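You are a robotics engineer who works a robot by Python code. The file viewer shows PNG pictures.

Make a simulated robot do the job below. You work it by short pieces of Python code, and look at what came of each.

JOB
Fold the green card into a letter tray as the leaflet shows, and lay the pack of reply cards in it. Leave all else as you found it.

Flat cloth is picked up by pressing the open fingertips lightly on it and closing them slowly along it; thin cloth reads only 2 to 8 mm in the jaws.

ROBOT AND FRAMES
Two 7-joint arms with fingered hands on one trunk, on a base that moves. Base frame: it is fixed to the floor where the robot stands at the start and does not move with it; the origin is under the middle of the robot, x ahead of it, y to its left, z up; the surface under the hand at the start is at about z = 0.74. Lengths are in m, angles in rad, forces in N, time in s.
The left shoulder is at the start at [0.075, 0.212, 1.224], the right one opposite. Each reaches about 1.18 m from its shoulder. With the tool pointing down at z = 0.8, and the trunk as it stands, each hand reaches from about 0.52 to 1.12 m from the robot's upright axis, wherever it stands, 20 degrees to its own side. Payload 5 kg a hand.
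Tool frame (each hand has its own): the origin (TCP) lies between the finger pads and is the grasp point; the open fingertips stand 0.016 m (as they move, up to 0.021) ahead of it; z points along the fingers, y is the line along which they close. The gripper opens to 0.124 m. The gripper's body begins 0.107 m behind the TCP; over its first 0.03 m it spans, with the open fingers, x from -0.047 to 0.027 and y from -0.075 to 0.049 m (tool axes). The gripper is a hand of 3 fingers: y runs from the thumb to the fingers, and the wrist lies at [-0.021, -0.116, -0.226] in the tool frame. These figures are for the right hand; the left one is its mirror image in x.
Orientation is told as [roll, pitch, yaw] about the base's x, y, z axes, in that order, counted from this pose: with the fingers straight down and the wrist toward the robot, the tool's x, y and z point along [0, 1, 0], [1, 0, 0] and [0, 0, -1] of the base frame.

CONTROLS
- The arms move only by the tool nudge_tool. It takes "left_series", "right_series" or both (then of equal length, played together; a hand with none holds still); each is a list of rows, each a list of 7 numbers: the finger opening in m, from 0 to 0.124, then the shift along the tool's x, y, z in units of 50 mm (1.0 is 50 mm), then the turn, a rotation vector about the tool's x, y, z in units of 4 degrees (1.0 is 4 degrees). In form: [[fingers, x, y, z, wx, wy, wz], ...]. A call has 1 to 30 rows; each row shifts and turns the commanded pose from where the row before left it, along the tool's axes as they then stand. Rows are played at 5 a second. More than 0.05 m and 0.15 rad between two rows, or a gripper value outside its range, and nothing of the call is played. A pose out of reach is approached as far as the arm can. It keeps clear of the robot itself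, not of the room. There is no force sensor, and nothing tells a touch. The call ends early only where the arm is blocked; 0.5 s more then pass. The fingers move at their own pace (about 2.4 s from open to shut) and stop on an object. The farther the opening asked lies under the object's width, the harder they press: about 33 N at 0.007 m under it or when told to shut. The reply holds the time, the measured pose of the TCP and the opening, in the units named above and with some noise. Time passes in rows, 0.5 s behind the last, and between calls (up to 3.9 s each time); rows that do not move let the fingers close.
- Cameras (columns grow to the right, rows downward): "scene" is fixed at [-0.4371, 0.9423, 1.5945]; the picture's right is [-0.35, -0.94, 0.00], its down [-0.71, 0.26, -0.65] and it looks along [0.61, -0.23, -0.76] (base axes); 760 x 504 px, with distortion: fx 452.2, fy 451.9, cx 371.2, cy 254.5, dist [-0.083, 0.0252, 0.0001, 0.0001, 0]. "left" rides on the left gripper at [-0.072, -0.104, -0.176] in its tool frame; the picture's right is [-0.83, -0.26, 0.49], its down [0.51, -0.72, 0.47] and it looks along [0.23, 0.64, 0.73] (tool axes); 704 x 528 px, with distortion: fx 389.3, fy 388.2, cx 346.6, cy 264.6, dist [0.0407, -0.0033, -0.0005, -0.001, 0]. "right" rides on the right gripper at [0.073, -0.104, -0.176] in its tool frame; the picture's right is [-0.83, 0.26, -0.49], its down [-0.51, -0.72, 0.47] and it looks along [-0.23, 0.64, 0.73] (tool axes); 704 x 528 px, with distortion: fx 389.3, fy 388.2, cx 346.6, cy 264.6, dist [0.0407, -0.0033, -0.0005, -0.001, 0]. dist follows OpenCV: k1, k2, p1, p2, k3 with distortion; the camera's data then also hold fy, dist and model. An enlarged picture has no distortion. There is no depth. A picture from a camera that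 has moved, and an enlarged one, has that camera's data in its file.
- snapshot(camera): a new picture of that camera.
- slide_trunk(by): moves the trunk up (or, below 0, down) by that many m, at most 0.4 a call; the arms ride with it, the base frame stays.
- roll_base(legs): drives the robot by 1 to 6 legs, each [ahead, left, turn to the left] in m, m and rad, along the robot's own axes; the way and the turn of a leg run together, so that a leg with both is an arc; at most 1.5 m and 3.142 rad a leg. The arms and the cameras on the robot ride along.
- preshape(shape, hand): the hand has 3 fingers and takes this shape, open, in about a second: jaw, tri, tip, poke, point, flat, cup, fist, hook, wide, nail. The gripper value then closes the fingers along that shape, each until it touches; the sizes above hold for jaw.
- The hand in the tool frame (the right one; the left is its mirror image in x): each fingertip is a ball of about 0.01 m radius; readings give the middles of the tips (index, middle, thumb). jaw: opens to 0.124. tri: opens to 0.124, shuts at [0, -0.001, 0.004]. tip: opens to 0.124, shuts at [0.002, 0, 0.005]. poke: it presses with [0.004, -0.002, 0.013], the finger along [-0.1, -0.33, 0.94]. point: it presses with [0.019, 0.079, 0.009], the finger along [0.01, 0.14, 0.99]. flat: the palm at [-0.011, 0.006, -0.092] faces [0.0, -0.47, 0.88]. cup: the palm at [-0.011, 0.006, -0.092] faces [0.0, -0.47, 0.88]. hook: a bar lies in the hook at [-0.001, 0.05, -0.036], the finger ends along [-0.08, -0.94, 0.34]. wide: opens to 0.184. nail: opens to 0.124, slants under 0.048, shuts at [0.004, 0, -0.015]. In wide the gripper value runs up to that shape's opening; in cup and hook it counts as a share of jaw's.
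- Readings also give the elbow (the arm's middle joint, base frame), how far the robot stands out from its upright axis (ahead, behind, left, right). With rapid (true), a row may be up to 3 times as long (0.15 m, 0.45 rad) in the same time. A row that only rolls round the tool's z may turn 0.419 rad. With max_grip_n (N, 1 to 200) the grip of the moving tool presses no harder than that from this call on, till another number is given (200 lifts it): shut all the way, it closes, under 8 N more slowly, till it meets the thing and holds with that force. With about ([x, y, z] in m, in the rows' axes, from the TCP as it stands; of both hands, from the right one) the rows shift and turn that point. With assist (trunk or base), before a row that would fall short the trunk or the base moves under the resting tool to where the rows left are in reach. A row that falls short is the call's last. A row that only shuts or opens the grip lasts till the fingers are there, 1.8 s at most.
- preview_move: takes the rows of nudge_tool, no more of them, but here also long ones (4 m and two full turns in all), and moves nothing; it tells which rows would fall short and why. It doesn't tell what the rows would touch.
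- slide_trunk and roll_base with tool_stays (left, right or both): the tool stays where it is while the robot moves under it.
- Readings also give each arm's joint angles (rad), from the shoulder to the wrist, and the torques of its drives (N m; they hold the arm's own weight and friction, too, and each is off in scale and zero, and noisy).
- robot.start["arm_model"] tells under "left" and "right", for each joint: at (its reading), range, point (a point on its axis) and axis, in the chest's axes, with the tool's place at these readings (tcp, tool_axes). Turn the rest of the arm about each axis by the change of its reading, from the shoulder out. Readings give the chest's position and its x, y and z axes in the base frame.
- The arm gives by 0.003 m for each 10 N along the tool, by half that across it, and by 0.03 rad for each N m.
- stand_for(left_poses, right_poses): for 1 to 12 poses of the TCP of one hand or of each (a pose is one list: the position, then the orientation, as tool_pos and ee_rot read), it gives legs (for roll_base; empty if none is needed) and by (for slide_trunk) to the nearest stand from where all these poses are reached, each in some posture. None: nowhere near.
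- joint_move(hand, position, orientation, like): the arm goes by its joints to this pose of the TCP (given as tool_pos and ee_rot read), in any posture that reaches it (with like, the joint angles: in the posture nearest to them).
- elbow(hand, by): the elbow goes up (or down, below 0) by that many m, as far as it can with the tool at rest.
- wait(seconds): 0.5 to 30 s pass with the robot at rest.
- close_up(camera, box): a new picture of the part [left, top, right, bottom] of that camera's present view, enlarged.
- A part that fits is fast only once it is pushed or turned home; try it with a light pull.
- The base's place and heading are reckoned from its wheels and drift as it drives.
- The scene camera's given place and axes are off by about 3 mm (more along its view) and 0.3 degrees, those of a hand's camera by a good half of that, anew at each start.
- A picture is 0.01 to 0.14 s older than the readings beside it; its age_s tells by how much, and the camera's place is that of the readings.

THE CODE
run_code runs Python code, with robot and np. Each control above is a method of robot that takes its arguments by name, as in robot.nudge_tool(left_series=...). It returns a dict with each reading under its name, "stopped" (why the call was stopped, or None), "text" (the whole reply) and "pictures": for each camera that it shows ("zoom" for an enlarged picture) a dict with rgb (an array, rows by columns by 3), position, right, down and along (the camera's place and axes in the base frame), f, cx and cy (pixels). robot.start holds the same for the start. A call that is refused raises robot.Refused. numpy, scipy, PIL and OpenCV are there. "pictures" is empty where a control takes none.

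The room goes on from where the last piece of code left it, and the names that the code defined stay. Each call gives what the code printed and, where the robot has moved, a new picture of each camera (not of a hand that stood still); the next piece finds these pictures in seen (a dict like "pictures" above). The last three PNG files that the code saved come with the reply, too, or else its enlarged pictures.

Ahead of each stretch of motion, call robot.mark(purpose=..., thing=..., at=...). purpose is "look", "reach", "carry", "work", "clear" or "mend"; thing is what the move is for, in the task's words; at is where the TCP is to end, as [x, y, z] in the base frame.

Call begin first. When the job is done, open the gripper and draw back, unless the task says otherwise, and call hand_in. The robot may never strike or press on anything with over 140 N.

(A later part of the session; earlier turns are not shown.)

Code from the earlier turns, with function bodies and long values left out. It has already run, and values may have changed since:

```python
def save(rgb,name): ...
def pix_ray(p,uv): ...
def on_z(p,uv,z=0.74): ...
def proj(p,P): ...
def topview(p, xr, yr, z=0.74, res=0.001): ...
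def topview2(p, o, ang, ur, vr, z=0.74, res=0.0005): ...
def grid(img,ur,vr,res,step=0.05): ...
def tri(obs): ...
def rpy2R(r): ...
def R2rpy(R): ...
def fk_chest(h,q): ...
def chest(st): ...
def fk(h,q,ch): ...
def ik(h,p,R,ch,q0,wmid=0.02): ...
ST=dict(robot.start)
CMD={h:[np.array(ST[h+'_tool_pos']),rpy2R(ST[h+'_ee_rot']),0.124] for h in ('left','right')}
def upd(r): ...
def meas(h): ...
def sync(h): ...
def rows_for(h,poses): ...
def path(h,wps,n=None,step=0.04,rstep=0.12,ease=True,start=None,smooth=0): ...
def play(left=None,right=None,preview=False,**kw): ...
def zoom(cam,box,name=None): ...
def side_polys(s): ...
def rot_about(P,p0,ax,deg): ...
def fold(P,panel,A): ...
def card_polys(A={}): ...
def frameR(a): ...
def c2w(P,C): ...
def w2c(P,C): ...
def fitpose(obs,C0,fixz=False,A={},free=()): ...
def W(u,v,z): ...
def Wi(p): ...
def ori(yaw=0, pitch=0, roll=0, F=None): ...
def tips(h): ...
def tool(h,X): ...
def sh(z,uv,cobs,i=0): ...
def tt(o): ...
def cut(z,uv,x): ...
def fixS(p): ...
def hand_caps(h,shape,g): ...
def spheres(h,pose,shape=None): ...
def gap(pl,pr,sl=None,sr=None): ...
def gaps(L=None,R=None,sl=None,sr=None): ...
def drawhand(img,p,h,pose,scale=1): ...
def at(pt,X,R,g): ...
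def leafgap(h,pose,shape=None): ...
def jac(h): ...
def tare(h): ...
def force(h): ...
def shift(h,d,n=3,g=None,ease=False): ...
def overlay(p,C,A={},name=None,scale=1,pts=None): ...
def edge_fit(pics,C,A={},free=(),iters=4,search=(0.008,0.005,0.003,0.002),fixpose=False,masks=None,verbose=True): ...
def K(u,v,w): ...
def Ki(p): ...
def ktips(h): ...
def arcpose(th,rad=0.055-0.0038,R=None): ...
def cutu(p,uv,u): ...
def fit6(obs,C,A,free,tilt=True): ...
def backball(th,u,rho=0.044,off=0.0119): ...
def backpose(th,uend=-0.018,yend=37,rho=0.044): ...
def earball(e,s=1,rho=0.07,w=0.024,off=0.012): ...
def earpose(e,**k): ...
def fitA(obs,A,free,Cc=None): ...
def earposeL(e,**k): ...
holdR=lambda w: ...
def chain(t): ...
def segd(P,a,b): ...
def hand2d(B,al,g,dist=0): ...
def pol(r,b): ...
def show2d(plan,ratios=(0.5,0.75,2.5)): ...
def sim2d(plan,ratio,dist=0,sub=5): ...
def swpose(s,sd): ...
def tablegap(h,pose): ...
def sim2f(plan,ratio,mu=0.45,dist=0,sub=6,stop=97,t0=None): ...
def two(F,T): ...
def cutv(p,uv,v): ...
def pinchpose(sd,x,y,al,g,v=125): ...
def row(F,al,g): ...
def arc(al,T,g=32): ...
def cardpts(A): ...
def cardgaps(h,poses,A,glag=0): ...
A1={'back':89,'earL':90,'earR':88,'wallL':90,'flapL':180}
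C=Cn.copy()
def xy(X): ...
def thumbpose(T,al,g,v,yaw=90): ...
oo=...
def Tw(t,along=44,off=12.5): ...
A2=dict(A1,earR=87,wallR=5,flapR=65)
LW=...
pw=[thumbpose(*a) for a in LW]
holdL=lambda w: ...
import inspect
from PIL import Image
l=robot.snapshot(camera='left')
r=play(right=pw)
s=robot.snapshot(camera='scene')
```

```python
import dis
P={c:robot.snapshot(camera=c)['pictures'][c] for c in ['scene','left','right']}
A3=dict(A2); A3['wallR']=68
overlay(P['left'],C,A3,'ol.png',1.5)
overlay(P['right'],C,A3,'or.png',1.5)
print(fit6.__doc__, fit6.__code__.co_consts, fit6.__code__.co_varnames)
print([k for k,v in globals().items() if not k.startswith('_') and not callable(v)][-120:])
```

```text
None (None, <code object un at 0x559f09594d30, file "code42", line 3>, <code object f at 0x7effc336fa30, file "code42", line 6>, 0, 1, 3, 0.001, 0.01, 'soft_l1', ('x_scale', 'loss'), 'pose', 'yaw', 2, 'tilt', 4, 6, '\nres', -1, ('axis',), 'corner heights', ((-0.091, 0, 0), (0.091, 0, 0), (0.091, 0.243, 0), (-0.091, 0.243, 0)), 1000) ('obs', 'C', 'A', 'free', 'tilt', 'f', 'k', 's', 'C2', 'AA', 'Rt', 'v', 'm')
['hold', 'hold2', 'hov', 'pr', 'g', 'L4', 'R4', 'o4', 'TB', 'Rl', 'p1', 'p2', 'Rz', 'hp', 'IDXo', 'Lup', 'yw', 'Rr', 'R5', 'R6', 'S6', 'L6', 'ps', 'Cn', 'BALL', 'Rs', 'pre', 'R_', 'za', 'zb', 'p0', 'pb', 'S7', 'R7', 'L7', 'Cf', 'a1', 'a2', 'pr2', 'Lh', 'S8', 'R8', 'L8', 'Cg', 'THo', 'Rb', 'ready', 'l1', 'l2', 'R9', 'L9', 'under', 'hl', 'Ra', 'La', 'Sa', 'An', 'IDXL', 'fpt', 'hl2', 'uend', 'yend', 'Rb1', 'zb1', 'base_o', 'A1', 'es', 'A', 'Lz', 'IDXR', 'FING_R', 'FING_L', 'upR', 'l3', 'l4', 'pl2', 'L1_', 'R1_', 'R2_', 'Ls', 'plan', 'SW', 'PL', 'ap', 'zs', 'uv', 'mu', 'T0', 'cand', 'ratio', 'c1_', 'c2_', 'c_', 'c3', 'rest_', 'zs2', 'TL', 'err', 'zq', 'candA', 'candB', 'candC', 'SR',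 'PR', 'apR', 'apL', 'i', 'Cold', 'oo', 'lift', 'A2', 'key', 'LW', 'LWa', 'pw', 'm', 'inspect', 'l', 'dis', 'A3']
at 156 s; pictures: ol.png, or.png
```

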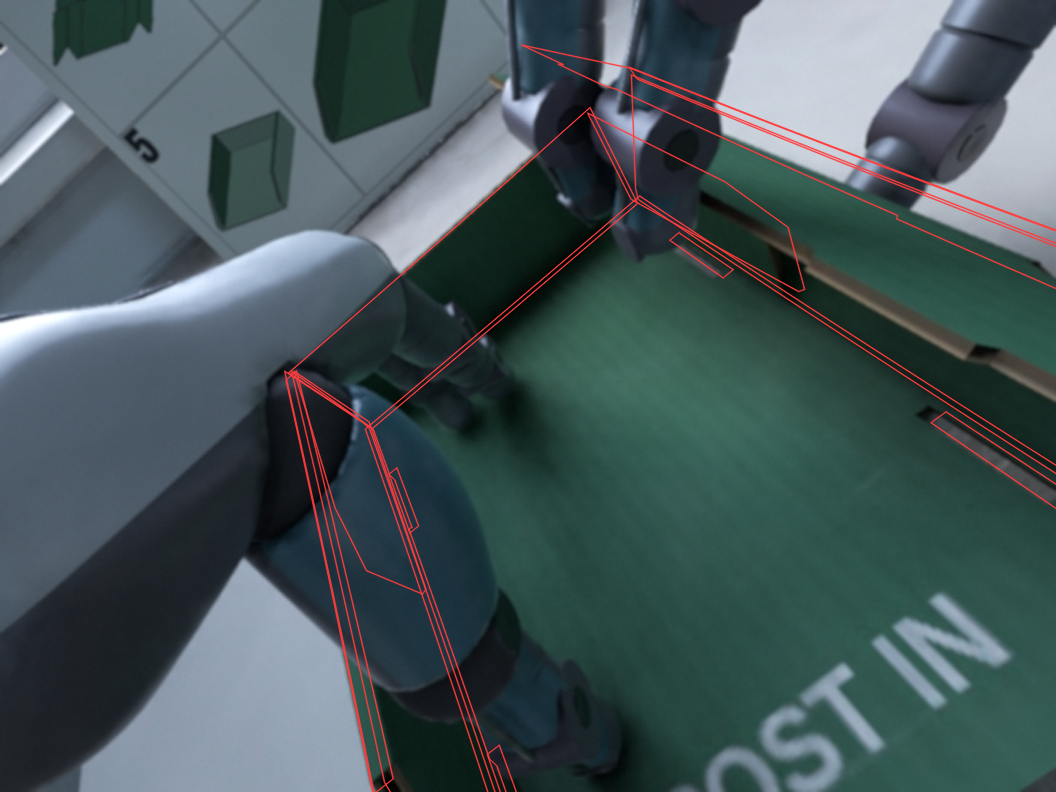

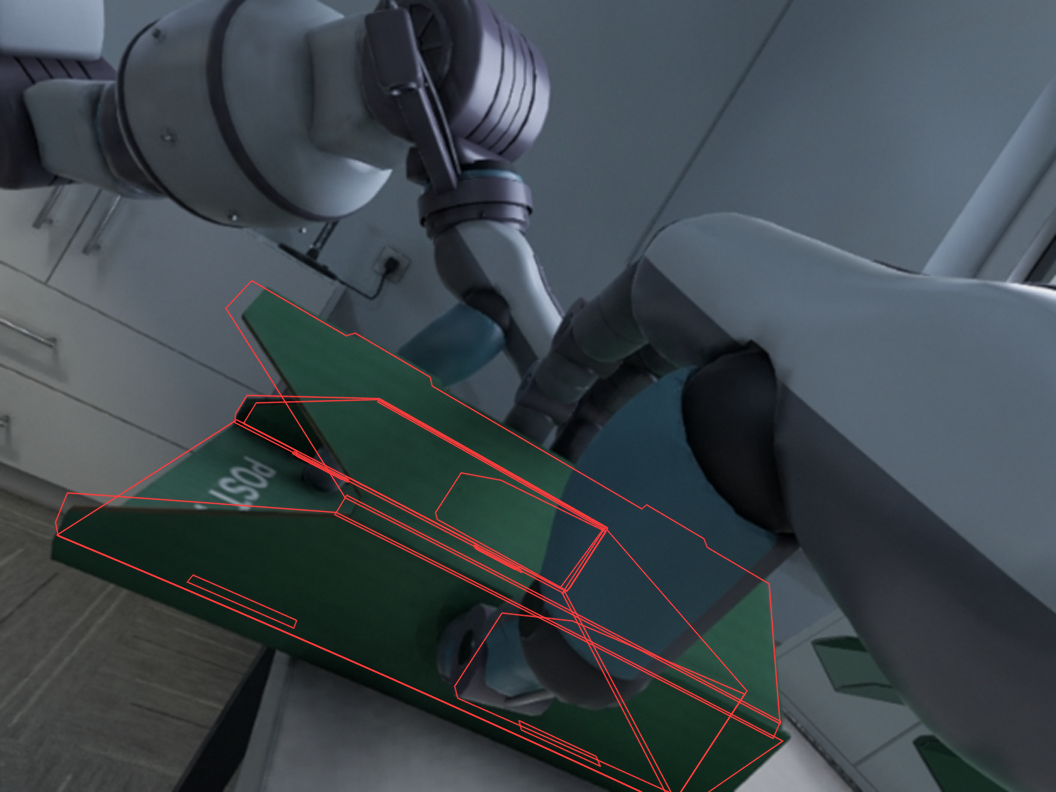

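```python
r=robot.wait(seconds=0.5); upd(r)
print(ST['right_grip_width'], ST['right_fingertips'], force('right'), force('left'))
print([xy(K(*t)) if False else np.round([(t[0]-0.091)*1000,t[2]*1000,t[1]*1000],1) for t in ktips('right')])
print(ktips('left'))
P={c:robot.snapshot(camera=c)['pictures'][c] for c in ['scene','left','right']}
for c in P: Image.fromarray(P[c]['rgb']).resize((int(P[c]['rgb'].shape[1]*1.5),int(P[c]['rgb'].shape[0]*1.5)),Image.BICUBIC).save(c+'.png')
```

```text
0.0641 [[0.0075, 0.038, 0.0048], [-0.0165, 0.0408, 0.0054], [0.0007, -0.0458, 0.0039]] [-4.9  5.   5.6] [ 1.2 -2.3  0.3]
[array([-38.5,  94.6, 117.1]), array([-40.8,  96.1, 141.1]), array([ 19.7,  34.2, 123.7])]
[[-0.016   0.1989  0.0123]
 [-0.0394  0.2035  0.011 ]
 [-0.0492  0.0636  0.0109]]
at 158 s; pictures: scene, right, scene.png, left.png, right.png
```

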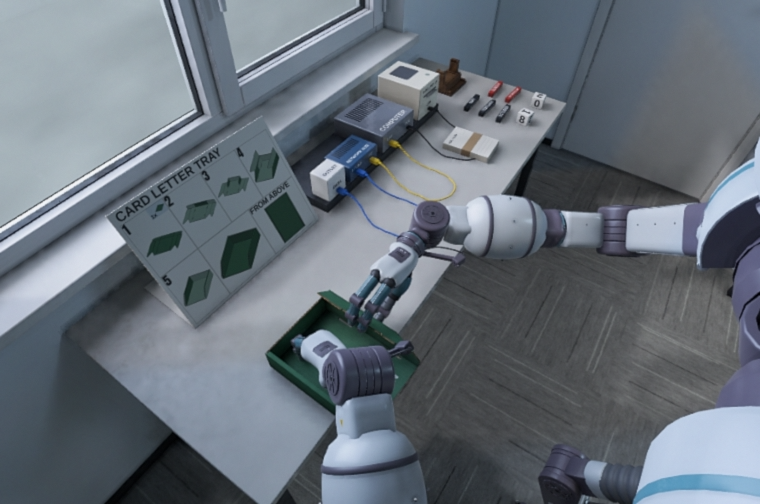

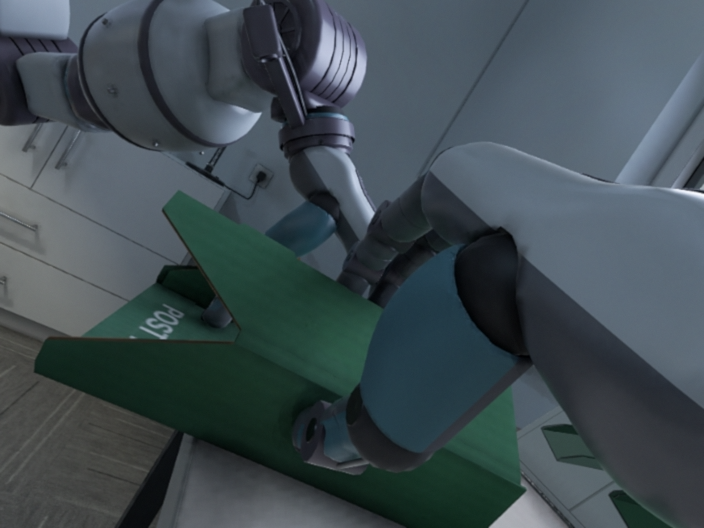

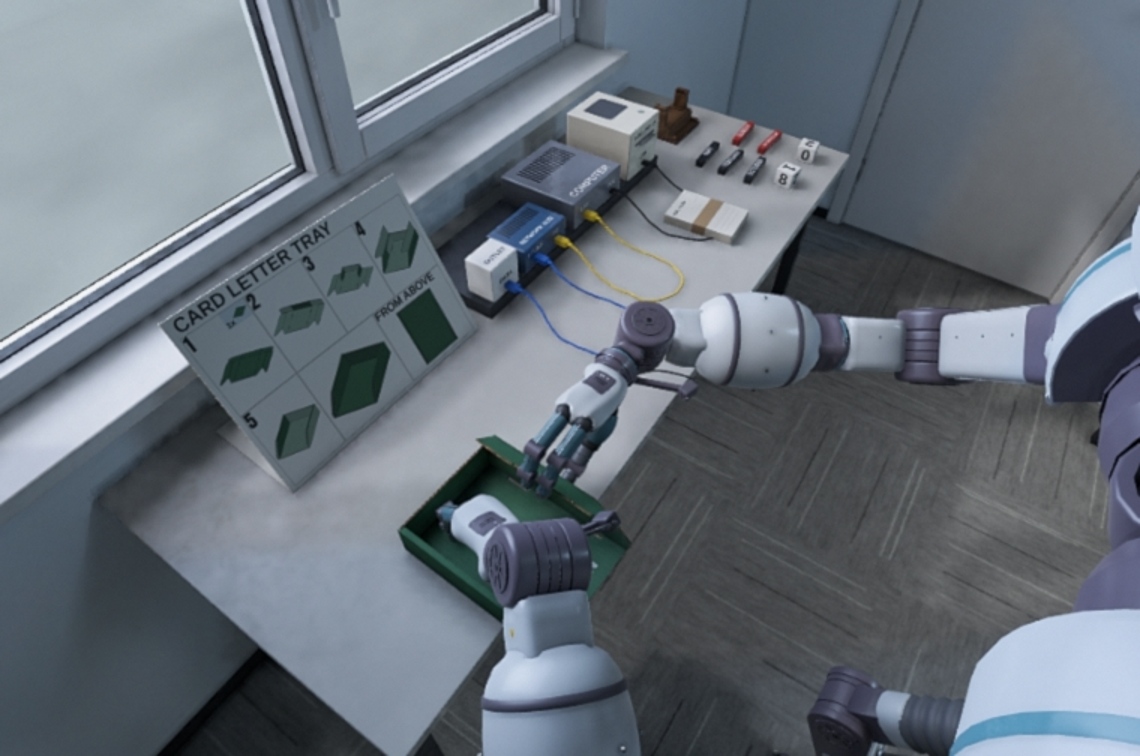

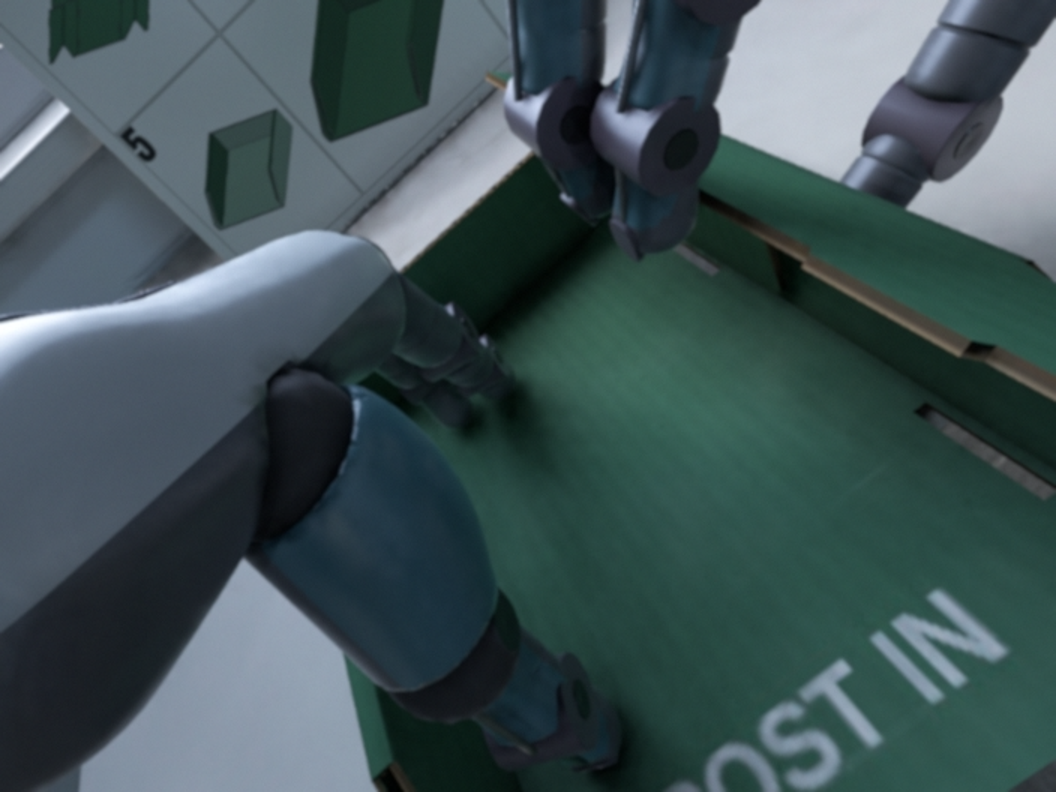

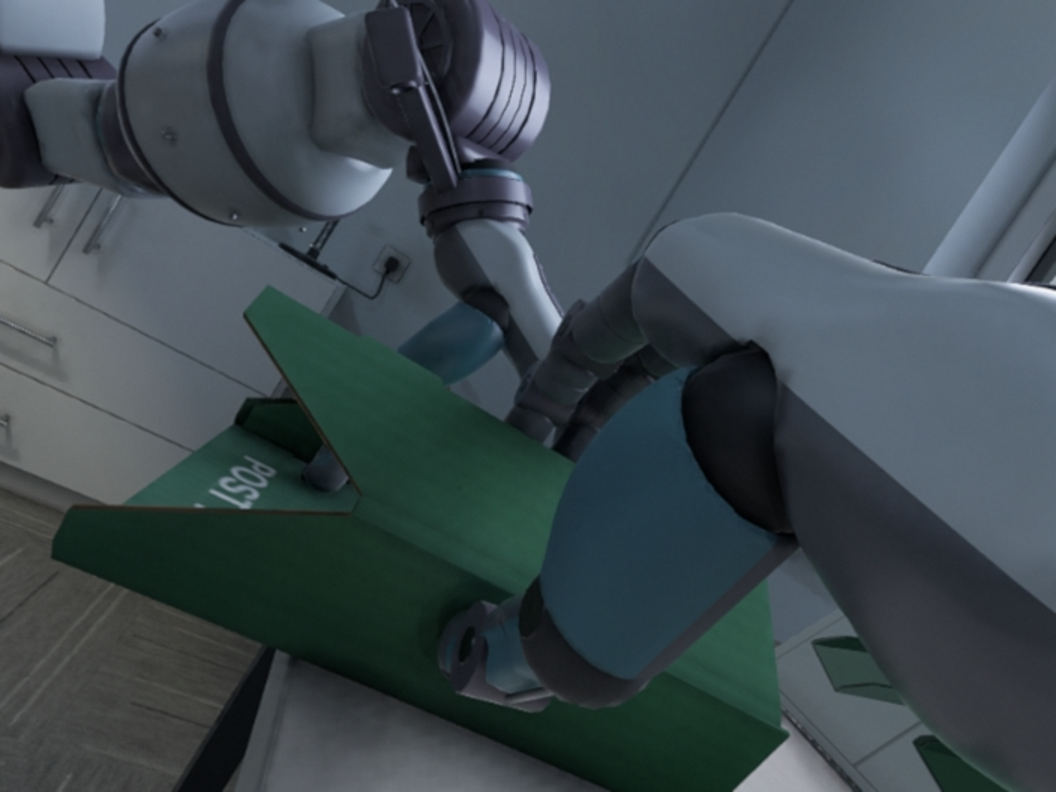

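```python
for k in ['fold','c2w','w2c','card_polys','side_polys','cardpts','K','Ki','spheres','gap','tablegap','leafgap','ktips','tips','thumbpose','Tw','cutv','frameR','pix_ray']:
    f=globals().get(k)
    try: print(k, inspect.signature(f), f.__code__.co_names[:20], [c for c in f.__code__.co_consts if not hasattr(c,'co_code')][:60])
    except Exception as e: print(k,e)
f=[c for c in fit6.__code__.co_consts if hasattr(c,'co_code')]
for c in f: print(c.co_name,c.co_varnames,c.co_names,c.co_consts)
cp=card_polys({})
print(type(cp))
for q in (cp.items() if isinstance(cp,dict) else cp): print(np.round(q,4).tolist() if not isinstance(q,tuple) else (q[0],np.round(q[1],4).tolist()))
print(oo[:2] if 'oo' in globals() and False else [ (type(x) if isinstance(x,dict) else x) for x in oo[0]])
```

```text
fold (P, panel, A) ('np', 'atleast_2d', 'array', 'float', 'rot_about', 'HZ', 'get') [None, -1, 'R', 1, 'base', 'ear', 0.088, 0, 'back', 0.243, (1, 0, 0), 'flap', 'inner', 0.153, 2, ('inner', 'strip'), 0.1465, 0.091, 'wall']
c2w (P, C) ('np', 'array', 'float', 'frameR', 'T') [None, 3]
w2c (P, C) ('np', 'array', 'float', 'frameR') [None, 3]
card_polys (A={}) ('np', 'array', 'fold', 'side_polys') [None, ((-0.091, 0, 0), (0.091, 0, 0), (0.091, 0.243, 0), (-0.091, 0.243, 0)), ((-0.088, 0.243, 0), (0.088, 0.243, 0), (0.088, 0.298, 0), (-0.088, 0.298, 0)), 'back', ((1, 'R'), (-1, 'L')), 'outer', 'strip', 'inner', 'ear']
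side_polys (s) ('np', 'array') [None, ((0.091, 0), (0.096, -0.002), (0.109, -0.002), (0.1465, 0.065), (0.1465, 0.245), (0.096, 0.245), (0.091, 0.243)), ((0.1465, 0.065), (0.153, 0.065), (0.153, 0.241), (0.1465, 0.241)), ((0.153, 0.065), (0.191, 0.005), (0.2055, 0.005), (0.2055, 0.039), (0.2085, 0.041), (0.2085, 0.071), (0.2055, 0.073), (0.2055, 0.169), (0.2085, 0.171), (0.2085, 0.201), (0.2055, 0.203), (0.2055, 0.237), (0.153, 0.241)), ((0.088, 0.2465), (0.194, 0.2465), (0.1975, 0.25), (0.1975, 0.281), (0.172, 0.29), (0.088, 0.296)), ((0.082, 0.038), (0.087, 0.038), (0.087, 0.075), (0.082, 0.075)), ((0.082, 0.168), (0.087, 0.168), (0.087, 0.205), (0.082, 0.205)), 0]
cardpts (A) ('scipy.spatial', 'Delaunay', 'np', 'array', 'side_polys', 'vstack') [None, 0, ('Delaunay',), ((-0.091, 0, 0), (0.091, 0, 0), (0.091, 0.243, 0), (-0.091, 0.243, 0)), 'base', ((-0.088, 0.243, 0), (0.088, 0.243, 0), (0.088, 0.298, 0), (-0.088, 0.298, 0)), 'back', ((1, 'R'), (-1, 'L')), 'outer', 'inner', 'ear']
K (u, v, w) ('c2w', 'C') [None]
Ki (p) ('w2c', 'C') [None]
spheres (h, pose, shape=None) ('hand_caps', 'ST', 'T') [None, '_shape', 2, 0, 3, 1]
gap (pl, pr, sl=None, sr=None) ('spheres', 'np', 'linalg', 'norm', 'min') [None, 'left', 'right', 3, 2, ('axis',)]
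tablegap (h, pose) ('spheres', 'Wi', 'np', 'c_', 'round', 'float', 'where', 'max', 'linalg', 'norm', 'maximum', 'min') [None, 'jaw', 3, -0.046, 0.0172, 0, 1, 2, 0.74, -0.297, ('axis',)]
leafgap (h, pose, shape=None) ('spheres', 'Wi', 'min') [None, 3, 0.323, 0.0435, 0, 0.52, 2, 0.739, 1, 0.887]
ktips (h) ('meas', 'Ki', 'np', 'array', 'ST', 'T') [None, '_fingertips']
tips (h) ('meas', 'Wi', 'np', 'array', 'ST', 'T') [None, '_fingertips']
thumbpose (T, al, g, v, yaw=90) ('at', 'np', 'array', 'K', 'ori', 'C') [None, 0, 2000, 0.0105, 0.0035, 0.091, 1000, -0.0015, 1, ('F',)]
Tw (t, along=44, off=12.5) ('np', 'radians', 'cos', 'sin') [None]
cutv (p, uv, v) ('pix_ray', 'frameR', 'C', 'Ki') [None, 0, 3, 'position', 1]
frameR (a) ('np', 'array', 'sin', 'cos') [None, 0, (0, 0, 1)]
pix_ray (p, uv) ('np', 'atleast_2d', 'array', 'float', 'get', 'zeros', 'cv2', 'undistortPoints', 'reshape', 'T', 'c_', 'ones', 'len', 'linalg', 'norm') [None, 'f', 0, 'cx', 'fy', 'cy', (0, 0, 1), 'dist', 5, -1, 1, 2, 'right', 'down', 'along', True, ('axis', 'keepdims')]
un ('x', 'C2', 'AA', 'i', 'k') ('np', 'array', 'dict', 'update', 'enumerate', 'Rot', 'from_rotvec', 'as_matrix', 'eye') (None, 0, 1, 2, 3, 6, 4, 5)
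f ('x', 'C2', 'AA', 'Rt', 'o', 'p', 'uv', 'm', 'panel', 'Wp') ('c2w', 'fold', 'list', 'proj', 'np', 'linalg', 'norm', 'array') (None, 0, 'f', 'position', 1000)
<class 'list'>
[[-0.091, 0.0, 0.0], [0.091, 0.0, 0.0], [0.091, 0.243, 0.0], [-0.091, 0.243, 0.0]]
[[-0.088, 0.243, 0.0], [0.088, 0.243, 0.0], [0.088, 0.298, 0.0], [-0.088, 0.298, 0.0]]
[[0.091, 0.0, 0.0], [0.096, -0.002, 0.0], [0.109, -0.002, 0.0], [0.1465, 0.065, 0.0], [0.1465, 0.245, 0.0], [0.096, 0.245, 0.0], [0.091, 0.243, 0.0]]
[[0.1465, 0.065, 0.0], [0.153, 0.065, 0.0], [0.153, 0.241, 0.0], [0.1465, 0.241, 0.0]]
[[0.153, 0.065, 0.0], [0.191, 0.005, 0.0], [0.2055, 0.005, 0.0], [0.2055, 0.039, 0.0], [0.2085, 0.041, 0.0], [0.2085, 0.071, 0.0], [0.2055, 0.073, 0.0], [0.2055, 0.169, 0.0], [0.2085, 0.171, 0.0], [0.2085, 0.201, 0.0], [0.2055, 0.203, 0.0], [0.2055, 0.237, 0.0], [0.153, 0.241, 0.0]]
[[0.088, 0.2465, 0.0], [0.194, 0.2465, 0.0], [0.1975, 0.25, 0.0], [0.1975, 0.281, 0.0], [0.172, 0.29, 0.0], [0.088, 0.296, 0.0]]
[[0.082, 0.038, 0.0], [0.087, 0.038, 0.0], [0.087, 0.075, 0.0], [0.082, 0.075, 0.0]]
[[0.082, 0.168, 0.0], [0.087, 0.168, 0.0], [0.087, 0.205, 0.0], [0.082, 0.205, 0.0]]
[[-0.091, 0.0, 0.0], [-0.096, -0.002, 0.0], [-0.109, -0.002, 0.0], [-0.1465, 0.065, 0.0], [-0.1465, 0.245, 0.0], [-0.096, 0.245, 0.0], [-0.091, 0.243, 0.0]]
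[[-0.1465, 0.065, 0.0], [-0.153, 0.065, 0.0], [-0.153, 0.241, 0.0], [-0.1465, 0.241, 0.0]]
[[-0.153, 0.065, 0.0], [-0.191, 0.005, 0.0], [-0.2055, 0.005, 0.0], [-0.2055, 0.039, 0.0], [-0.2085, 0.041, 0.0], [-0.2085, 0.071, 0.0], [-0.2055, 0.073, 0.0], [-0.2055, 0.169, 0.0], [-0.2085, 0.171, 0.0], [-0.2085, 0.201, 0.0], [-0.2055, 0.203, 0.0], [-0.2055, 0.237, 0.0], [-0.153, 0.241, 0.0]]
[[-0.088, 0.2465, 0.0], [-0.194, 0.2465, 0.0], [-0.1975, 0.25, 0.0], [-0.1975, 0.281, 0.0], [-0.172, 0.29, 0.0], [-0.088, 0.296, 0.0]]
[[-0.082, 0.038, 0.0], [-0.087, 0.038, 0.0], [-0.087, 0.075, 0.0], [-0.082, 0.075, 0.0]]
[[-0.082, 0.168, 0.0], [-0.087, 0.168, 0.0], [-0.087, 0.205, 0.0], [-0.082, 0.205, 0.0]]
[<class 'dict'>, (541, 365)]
at 158 s; pictures: none, as the robot has not moved
```

```python
dis.dis([c for c in fit6.__code__.co_consts if hasattr(c,'co_code')][1]) if False else None
import io,contextlib
b=io.StringIO()
with contextlib.redirect_stdout(b): dis.dis([c for c in fit6.__code__.co_consts if hasattr(c,'co_code')][1])
print('\n'.join(l[16:].split(None,1)[-1] if False else ' '.join(l.split()[-3:]) for l in b.getvalue().splitlines() if any(w in l for w in ['UNPACK','STORE_FAST','LOAD_FAST','LOAD_GLOBAL']))[:1500])
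zl=zoom('left',[400,40,704,340],'zl.png')
zr=zoom('right',[10,170,330,450],'zr.png')
zs=zoom('scene',[250,270,440,430],'zs.png')
print(zl['rgb'].shape,zr['rgb'].shape,zs['rgb'].shape)
```

```text
LOAD_FAST 0 (x)
UNPACK_SEQUENCE 3
18 (C2, AA)
STORE_FAST 3 (Rt)
STORE_FAST 4 (o)
UNPACK_SEQUENCE 4
86 (p, uv)
120 (m, panel)
(c2w + NULL)
LOAD_FAST 3 (Rt)
(fold + NULL)
120 (m, panel)
LOAD_FAST 2 (AA)
LOAD_FAST 1 (C2)
148 (Wp, o)
(list + NULL)
(proj + NULL)
89 (p, Wp)
LOAD_FAST 6 (uv)
LOAD_FAST 5 (p)
LOAD_GLOBAL 8 (np)
149 (Wp, p)
STORE_FAST 4 (o)
LOAD_GLOBAL 8 (np)
LOAD_FAST 4 (o)
(525, 704, 3) (525, 704, 3) (505, 760, 3)
at 161 s; pictures: zl.png, zr.png, zs.png
```

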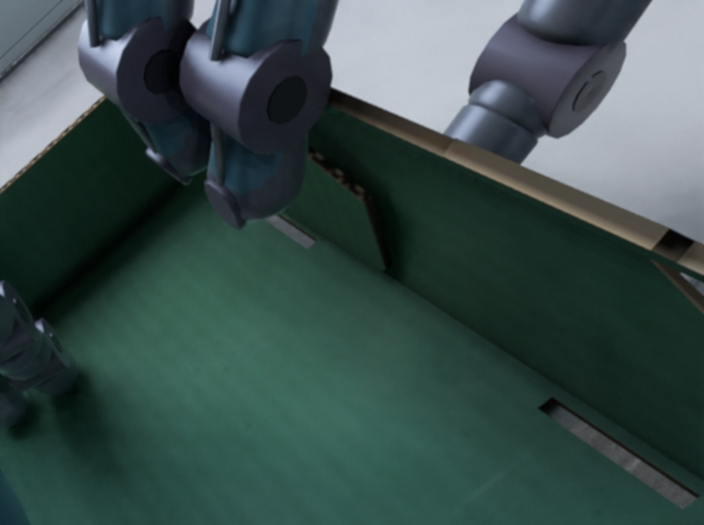

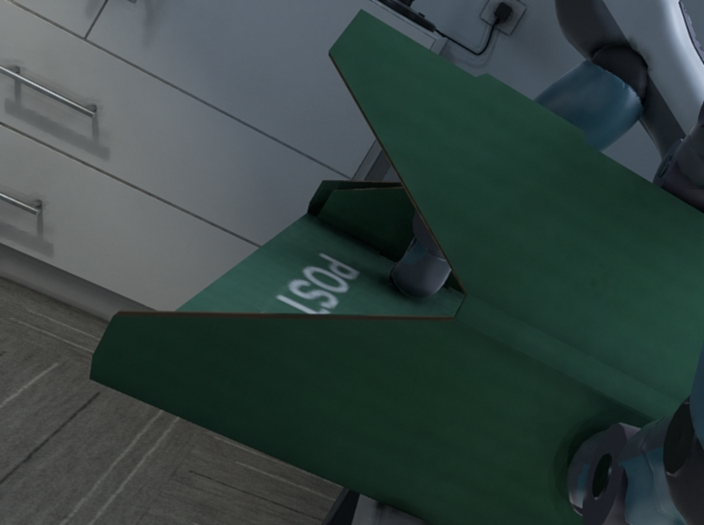

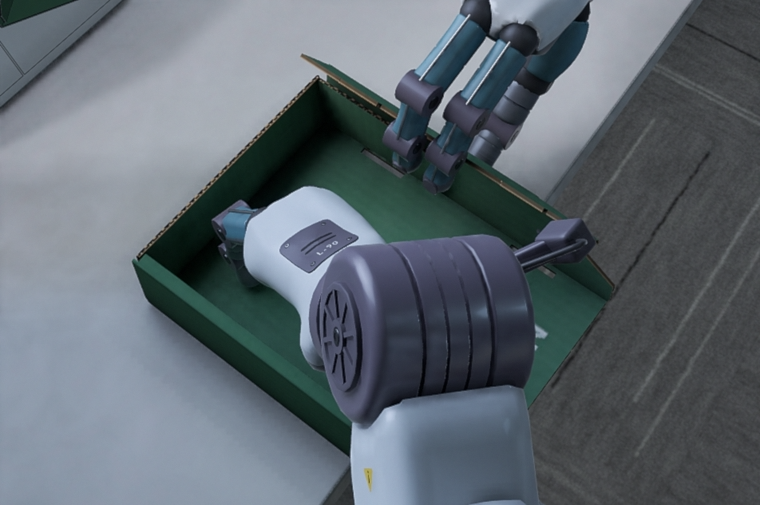

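```python
P2={c:robot.snapshot(camera=c)['pictures'][c] for c in ['left','right']}
a=np.hstack([P['left']['rgb'],P2['left']['rgb']]); b=np.hstack([P['right']['rgb'],P2['right']['rgb']])
Image.fromarray(np.vstack([a,b])).save('cmp.png')
for q in (zl,P2['left'],zr,P2['right']): print({k:(np.round(v,3) if k!='rgb' and not isinstance(v,str) else None) for k,v in q.items()})
```

```text
{'position': array([-0.101,  0.773,  0.93 ]), 'right': array([ 0.05 , -0.865, -0.5  ]), 'down': array([-0.842,  0.233, -0.487]), 'along': array([ 0.538,  0.445, -0.716]), 'f': np.float64(686.6), 'cx': np.float64(82.1), 'cy': np.float64(391.6), 'age_s': np.float64(0.08), 'rgb': None}
{'position': array([-0.101,  0.773,  0.93 ]), 'right': array([ 0.05 , -0.864, -0.501]), 'down': array([-0.841,  0.234, -0.488]), 'along': array([ 0.539,  0.445, -0.715]), 'f': np.float64(389.3), 'cx': np.float64(346.6), 'cy': np.float64(264.6), 'fy': np.float64(388.2), 'dist': array([ 0.041, -0.003, -0.   , -0.001,  0.   ]), 'model': None, 'age_s': np.float64(0.11), 'rgb': None}
{'position': array([0.076, 0.563, 0.859]), 'right': array([0.804, 0.275, 0.528]), 'down': array([ 0.513,  0.129, -0.849]), 'along': array([-0.301,  0.953, -0.037]), 'f': np.float64(732.4), 'cx': np.float64(663.0), 'cy': np.float64(177.9), 'age_s': np.float64(0.088), 'rgb': None}
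{'position': array([0.076, 0.563, 0.859]), 'right': array([0.804, 0.275, 0.528]), 'down': array([ 0.513,  0.129, -0.849]), 'along': array([-0.301,  0.953, -0.037]), 'f': np.float64(389.3), 'cx': np.float64(346.6), 'cy': np.float64(264.6), 'fy': np.float64(388.2), 'dist': array([ 0.041, -0.003, -0.   , -0.001,  0.   ]), 'model': None, 'age_s': np.float64(0.103), 'rgb': None}
at 163 s; pictures: cmp.png
```

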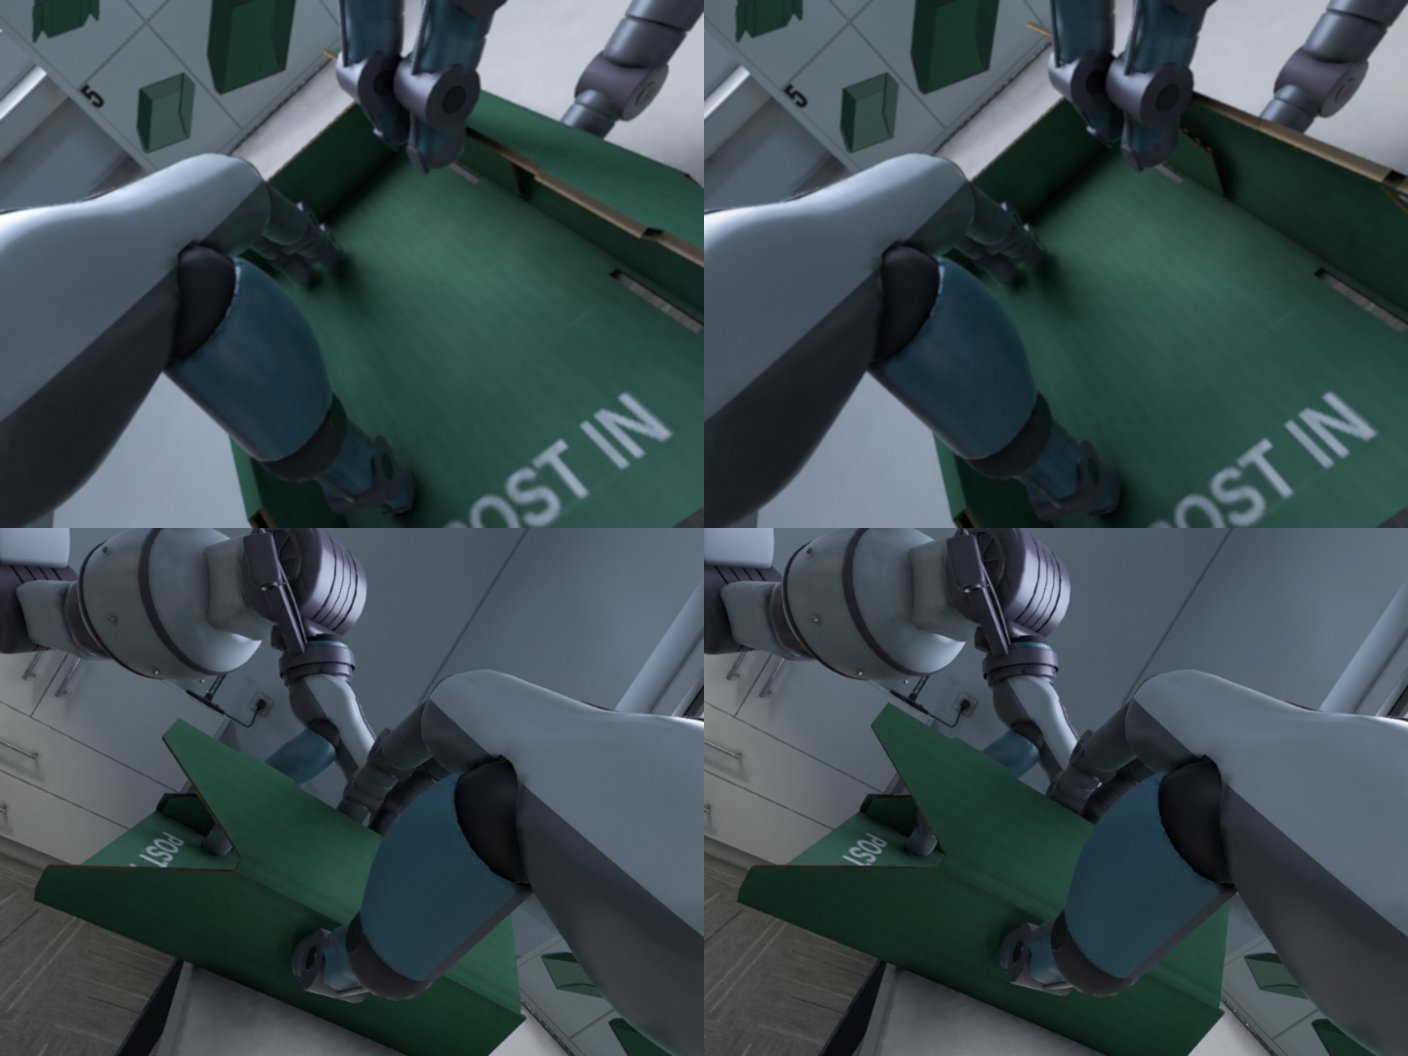

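```python
zsf=fixS(zs)
obs=[(zl,(539,409),(0.082,0.075,0),'base'),(zl,(552,398),(0.087,0.075,0),'base'),(zl,(684,508),(0.082,0.038,0),'base'),(zl,(699,495),(0.087,0.038,0),'base'),
(zl,(307,247),(0.082,0.168,0),'base'),(zl,(316,240),(0.087,0.168,0),'base'),
(zr,(362,10),(0.2055,0.005,-0.003),'innerR'),(zr,(331,51),(0.191,0.005,-0.003),'innerR'),(zr,(457,319),(0.1465,0.065,-0.003),'outerR'),(zr,(113,316),(0.109,-0.002,-0.003),'outerR'),
(zr,(307,213),(-0.091,0.0,0),'base')]
try:
    res=fit6(obs,C,A3,['wallR','flapR'],tilt=False); print(res)
except Exception as e:
    import traceback; traceback.print_exc()
```

```text
pose [-0.0109 -0.121   0.743 ] yaw -1.92 tilt [4.7 0. ] {'back': 89.0, 'earL': 90.0, 'earR': 87.0, 'wallL': 90.0, 'flapL': 180.0, 'wallR': 76.2, 'flapR': 44.7} 
res [0.3 1.  1.  2.1 1.3 0.4 0.1 0.  1.4 3.8 3.1]
(array([-0.1114,  0.7797,  0.743 ,  0.568 ]), {'back': 89, 'earL': 90, 'earR': 87, 'wallL': 90, 'flapL': 180, 'wallR': np.float64(76.15712564202485), 'flapR': np.float64(44.70607538797749)})
at 163 s; pictures: none, as the robot has not moved
```

```python
Cn,An=res
overlay(zl,Cn,An,'o1.png',1.5); overlay(zr,Cn,An,'o2.png',1.5); overlay(zsf,Cn,An,'o3.png',1.5)
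print(np.round(w2c(c2w(np.array(ktips('right')),C),Cn),4))
```

```text
[[0.0535 0.1125 0.0946]
 [0.0518 0.1365 0.0961]
 [0.1118 0.1175 0.0342]]
at 163 s; pictures: o1.png, o2.png, o3.png
```

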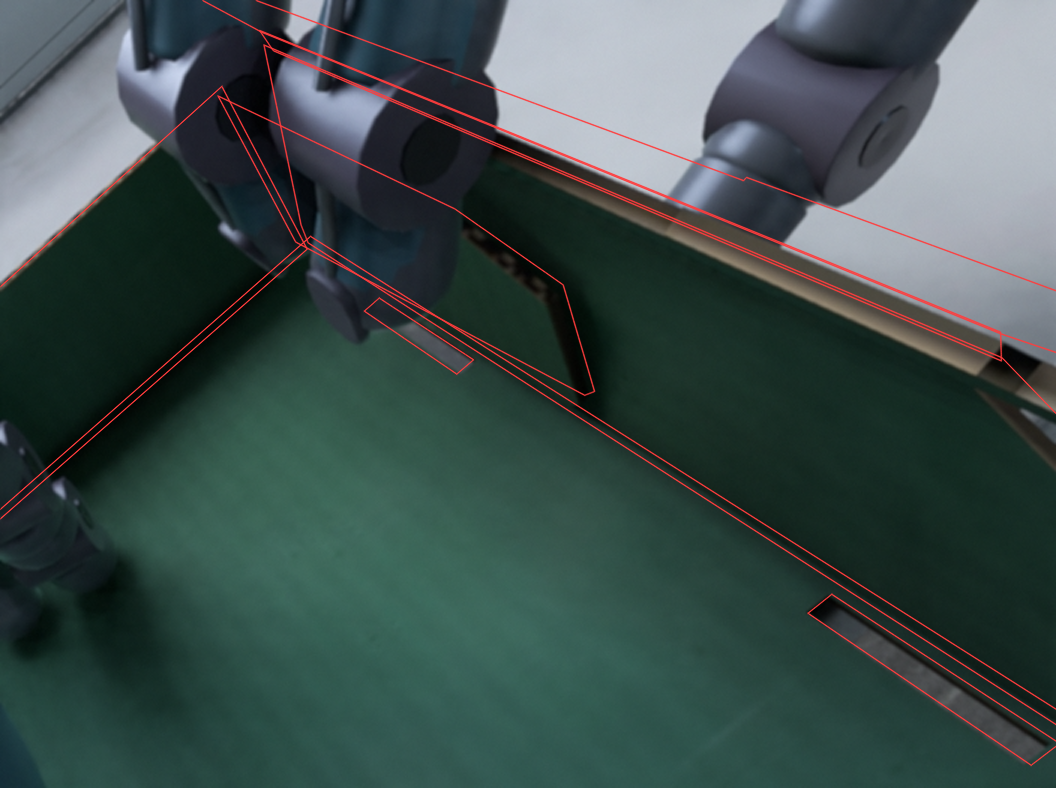

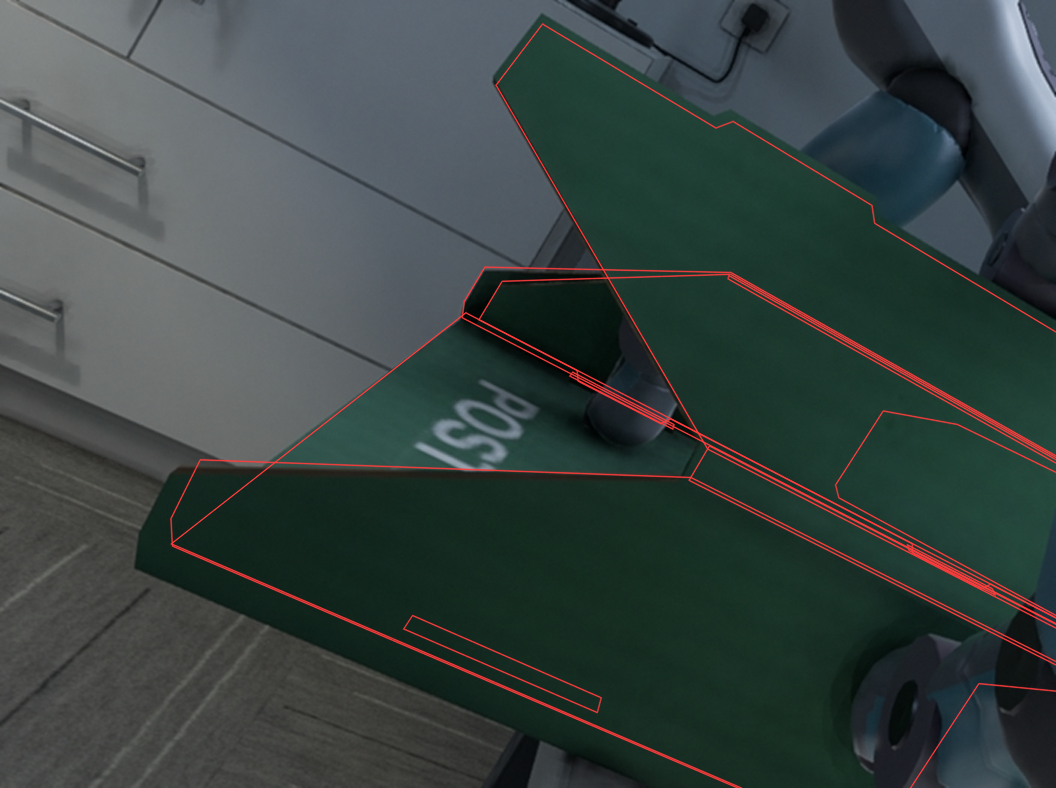

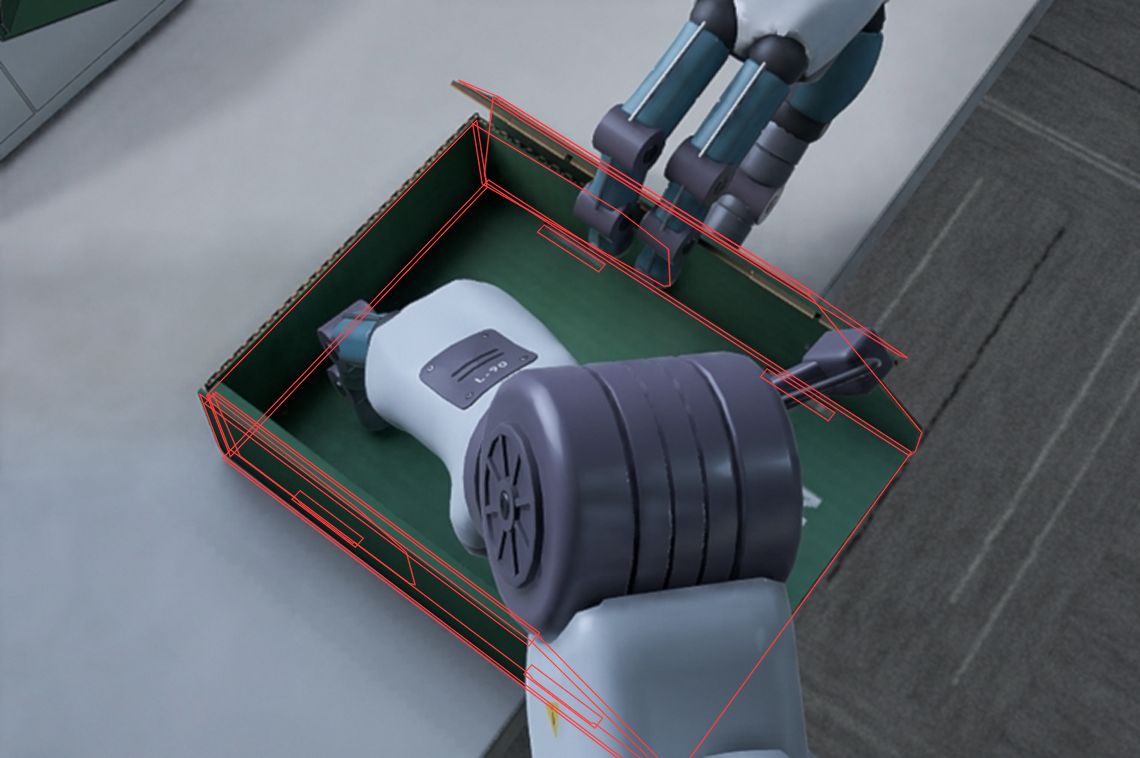

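```python
C=Cn.copy(); A3=dict(An)
print(xy(CMD['right'][0]), CMD['right'][2])
def tipsxy(h='right'):
    return [np.round([(t[0]-0.091)*1000,t[2]*1000+1.5,t[1]*1000],1).tolist() for t in ktips(h)]
print(tipsxy())
st1=[thumbpose((19.5,36),48,74,120),thumbpose((17,39.5),51,76,121),thumbpose((15,42),56,76,122),thumbpose((14,43),61,74,122)]
for q in st1:
    print(np.round(xy(q[0]),1), q[2], tablegap('right',q), round(gap(CMD['left'],q),4))
for al in (60,63,66):
    q=thumbpose((14,43),al,44,122); print(al, tablegap('right',q), round(gap(CMD['left'],q),4))
print(play(right=st1,preview=True))
```

```text
[ -7.5  72.  119.6] 0.055
[[-37.5, 96.1, 112.5], [-39.2, 97.6, 136.5], [20.8, 35.7, 117.5]]
[ -9.7  73.6 120. ] 0.074 0.026 0.0364
[-10.8  79.4 121. ] 0.076 0.03 0.0362
[ -9.2  84.2 122. ] 0.076 0.032 0.0415
[ -6.   86.2 122. ] 0.074 0.033 0.0489
60 0.033 0.0608
63 0.026 0.0635
66 0.014 0.0663
every row is in reach
right fingertips at the last pose, as now bent (base frame): [[0.018, 0.786, 0.855], [0.039, 0.8, 0.857], [0.046, 0.759, 0.789]]
at 165 s; pictures: scene, right
```

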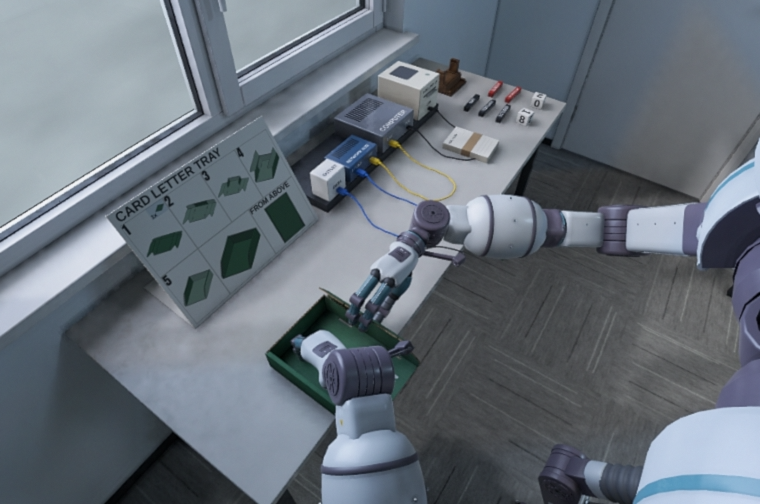

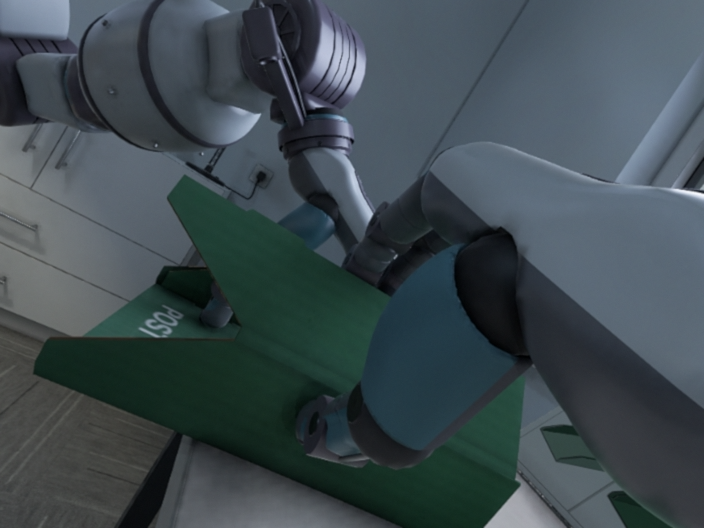

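```python
st1=[thumbpose((19.5,36),47,76,120),thumbpose((18,38),49,78,120),thumbpose((16.5,40),53,78,121),thumbpose((15,42),58,78,122),thumbpose((14,43),62,76,122)]
robot.mark(purpose='mend', thing='right side wall and inner flap of the green card', at=[float(x) for x in st1[-1][0]])
r=play(right=st1)
print(r['stopped'], force('right'), force('left'), tipsxy(), ST['right_fingertips'])
```

```text
right pos [0.0364 0.7711 0.8299] err mm [-1.  -2.3  0.9] rot err [-0.22 -0.2  -0.32] g 0.0785 elbow [-0.0321, 0.1892, 0.8364]
None [-7.4  3.9  2.4] [ 1.8 -1.6  0.7] [[-31.3, 127.1, 110.8], [-30.0, 129.0, 136.1], [17.3, 41.5, 119.9]] [[0.0093, 0.0469, 0.0054], [-0.0161, 0.048, 0.0035], [0.0, -0.0515, 0.0033]]
at 167 s; pictures: scene, right
```

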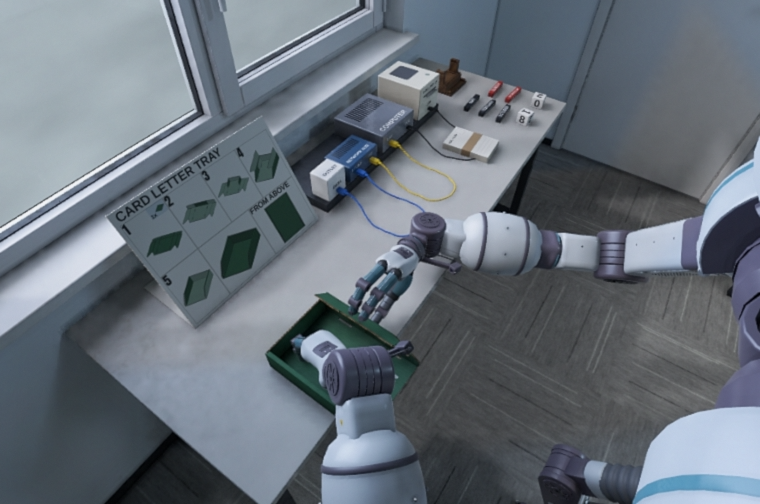

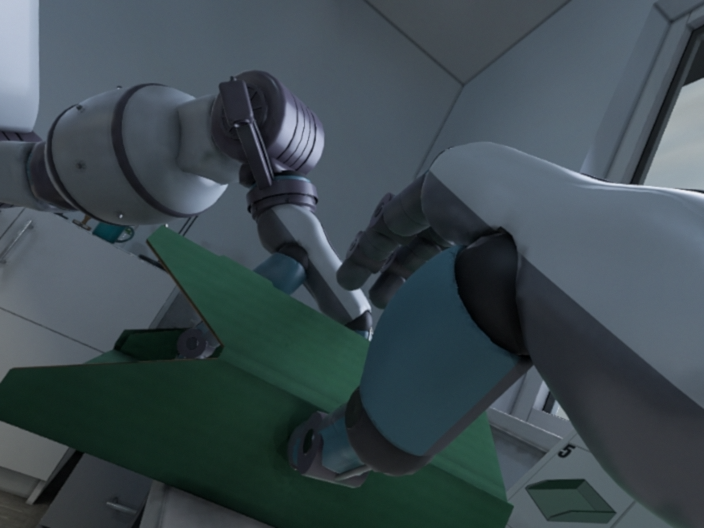

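```python
zl=zoom('left',[380,20,704,340],'zl.png')
zr=zoom('right',[0,200,340,455],'zr.png')
A3.update(wallR=84,flapR=58)
overlay(zl,C,A3,'o1.png',1.5); overlay(zr,C,A3,'o2.png',1.5)
```

```text
at 169 s; pictures: zr.png, o1.png, o2.png
```

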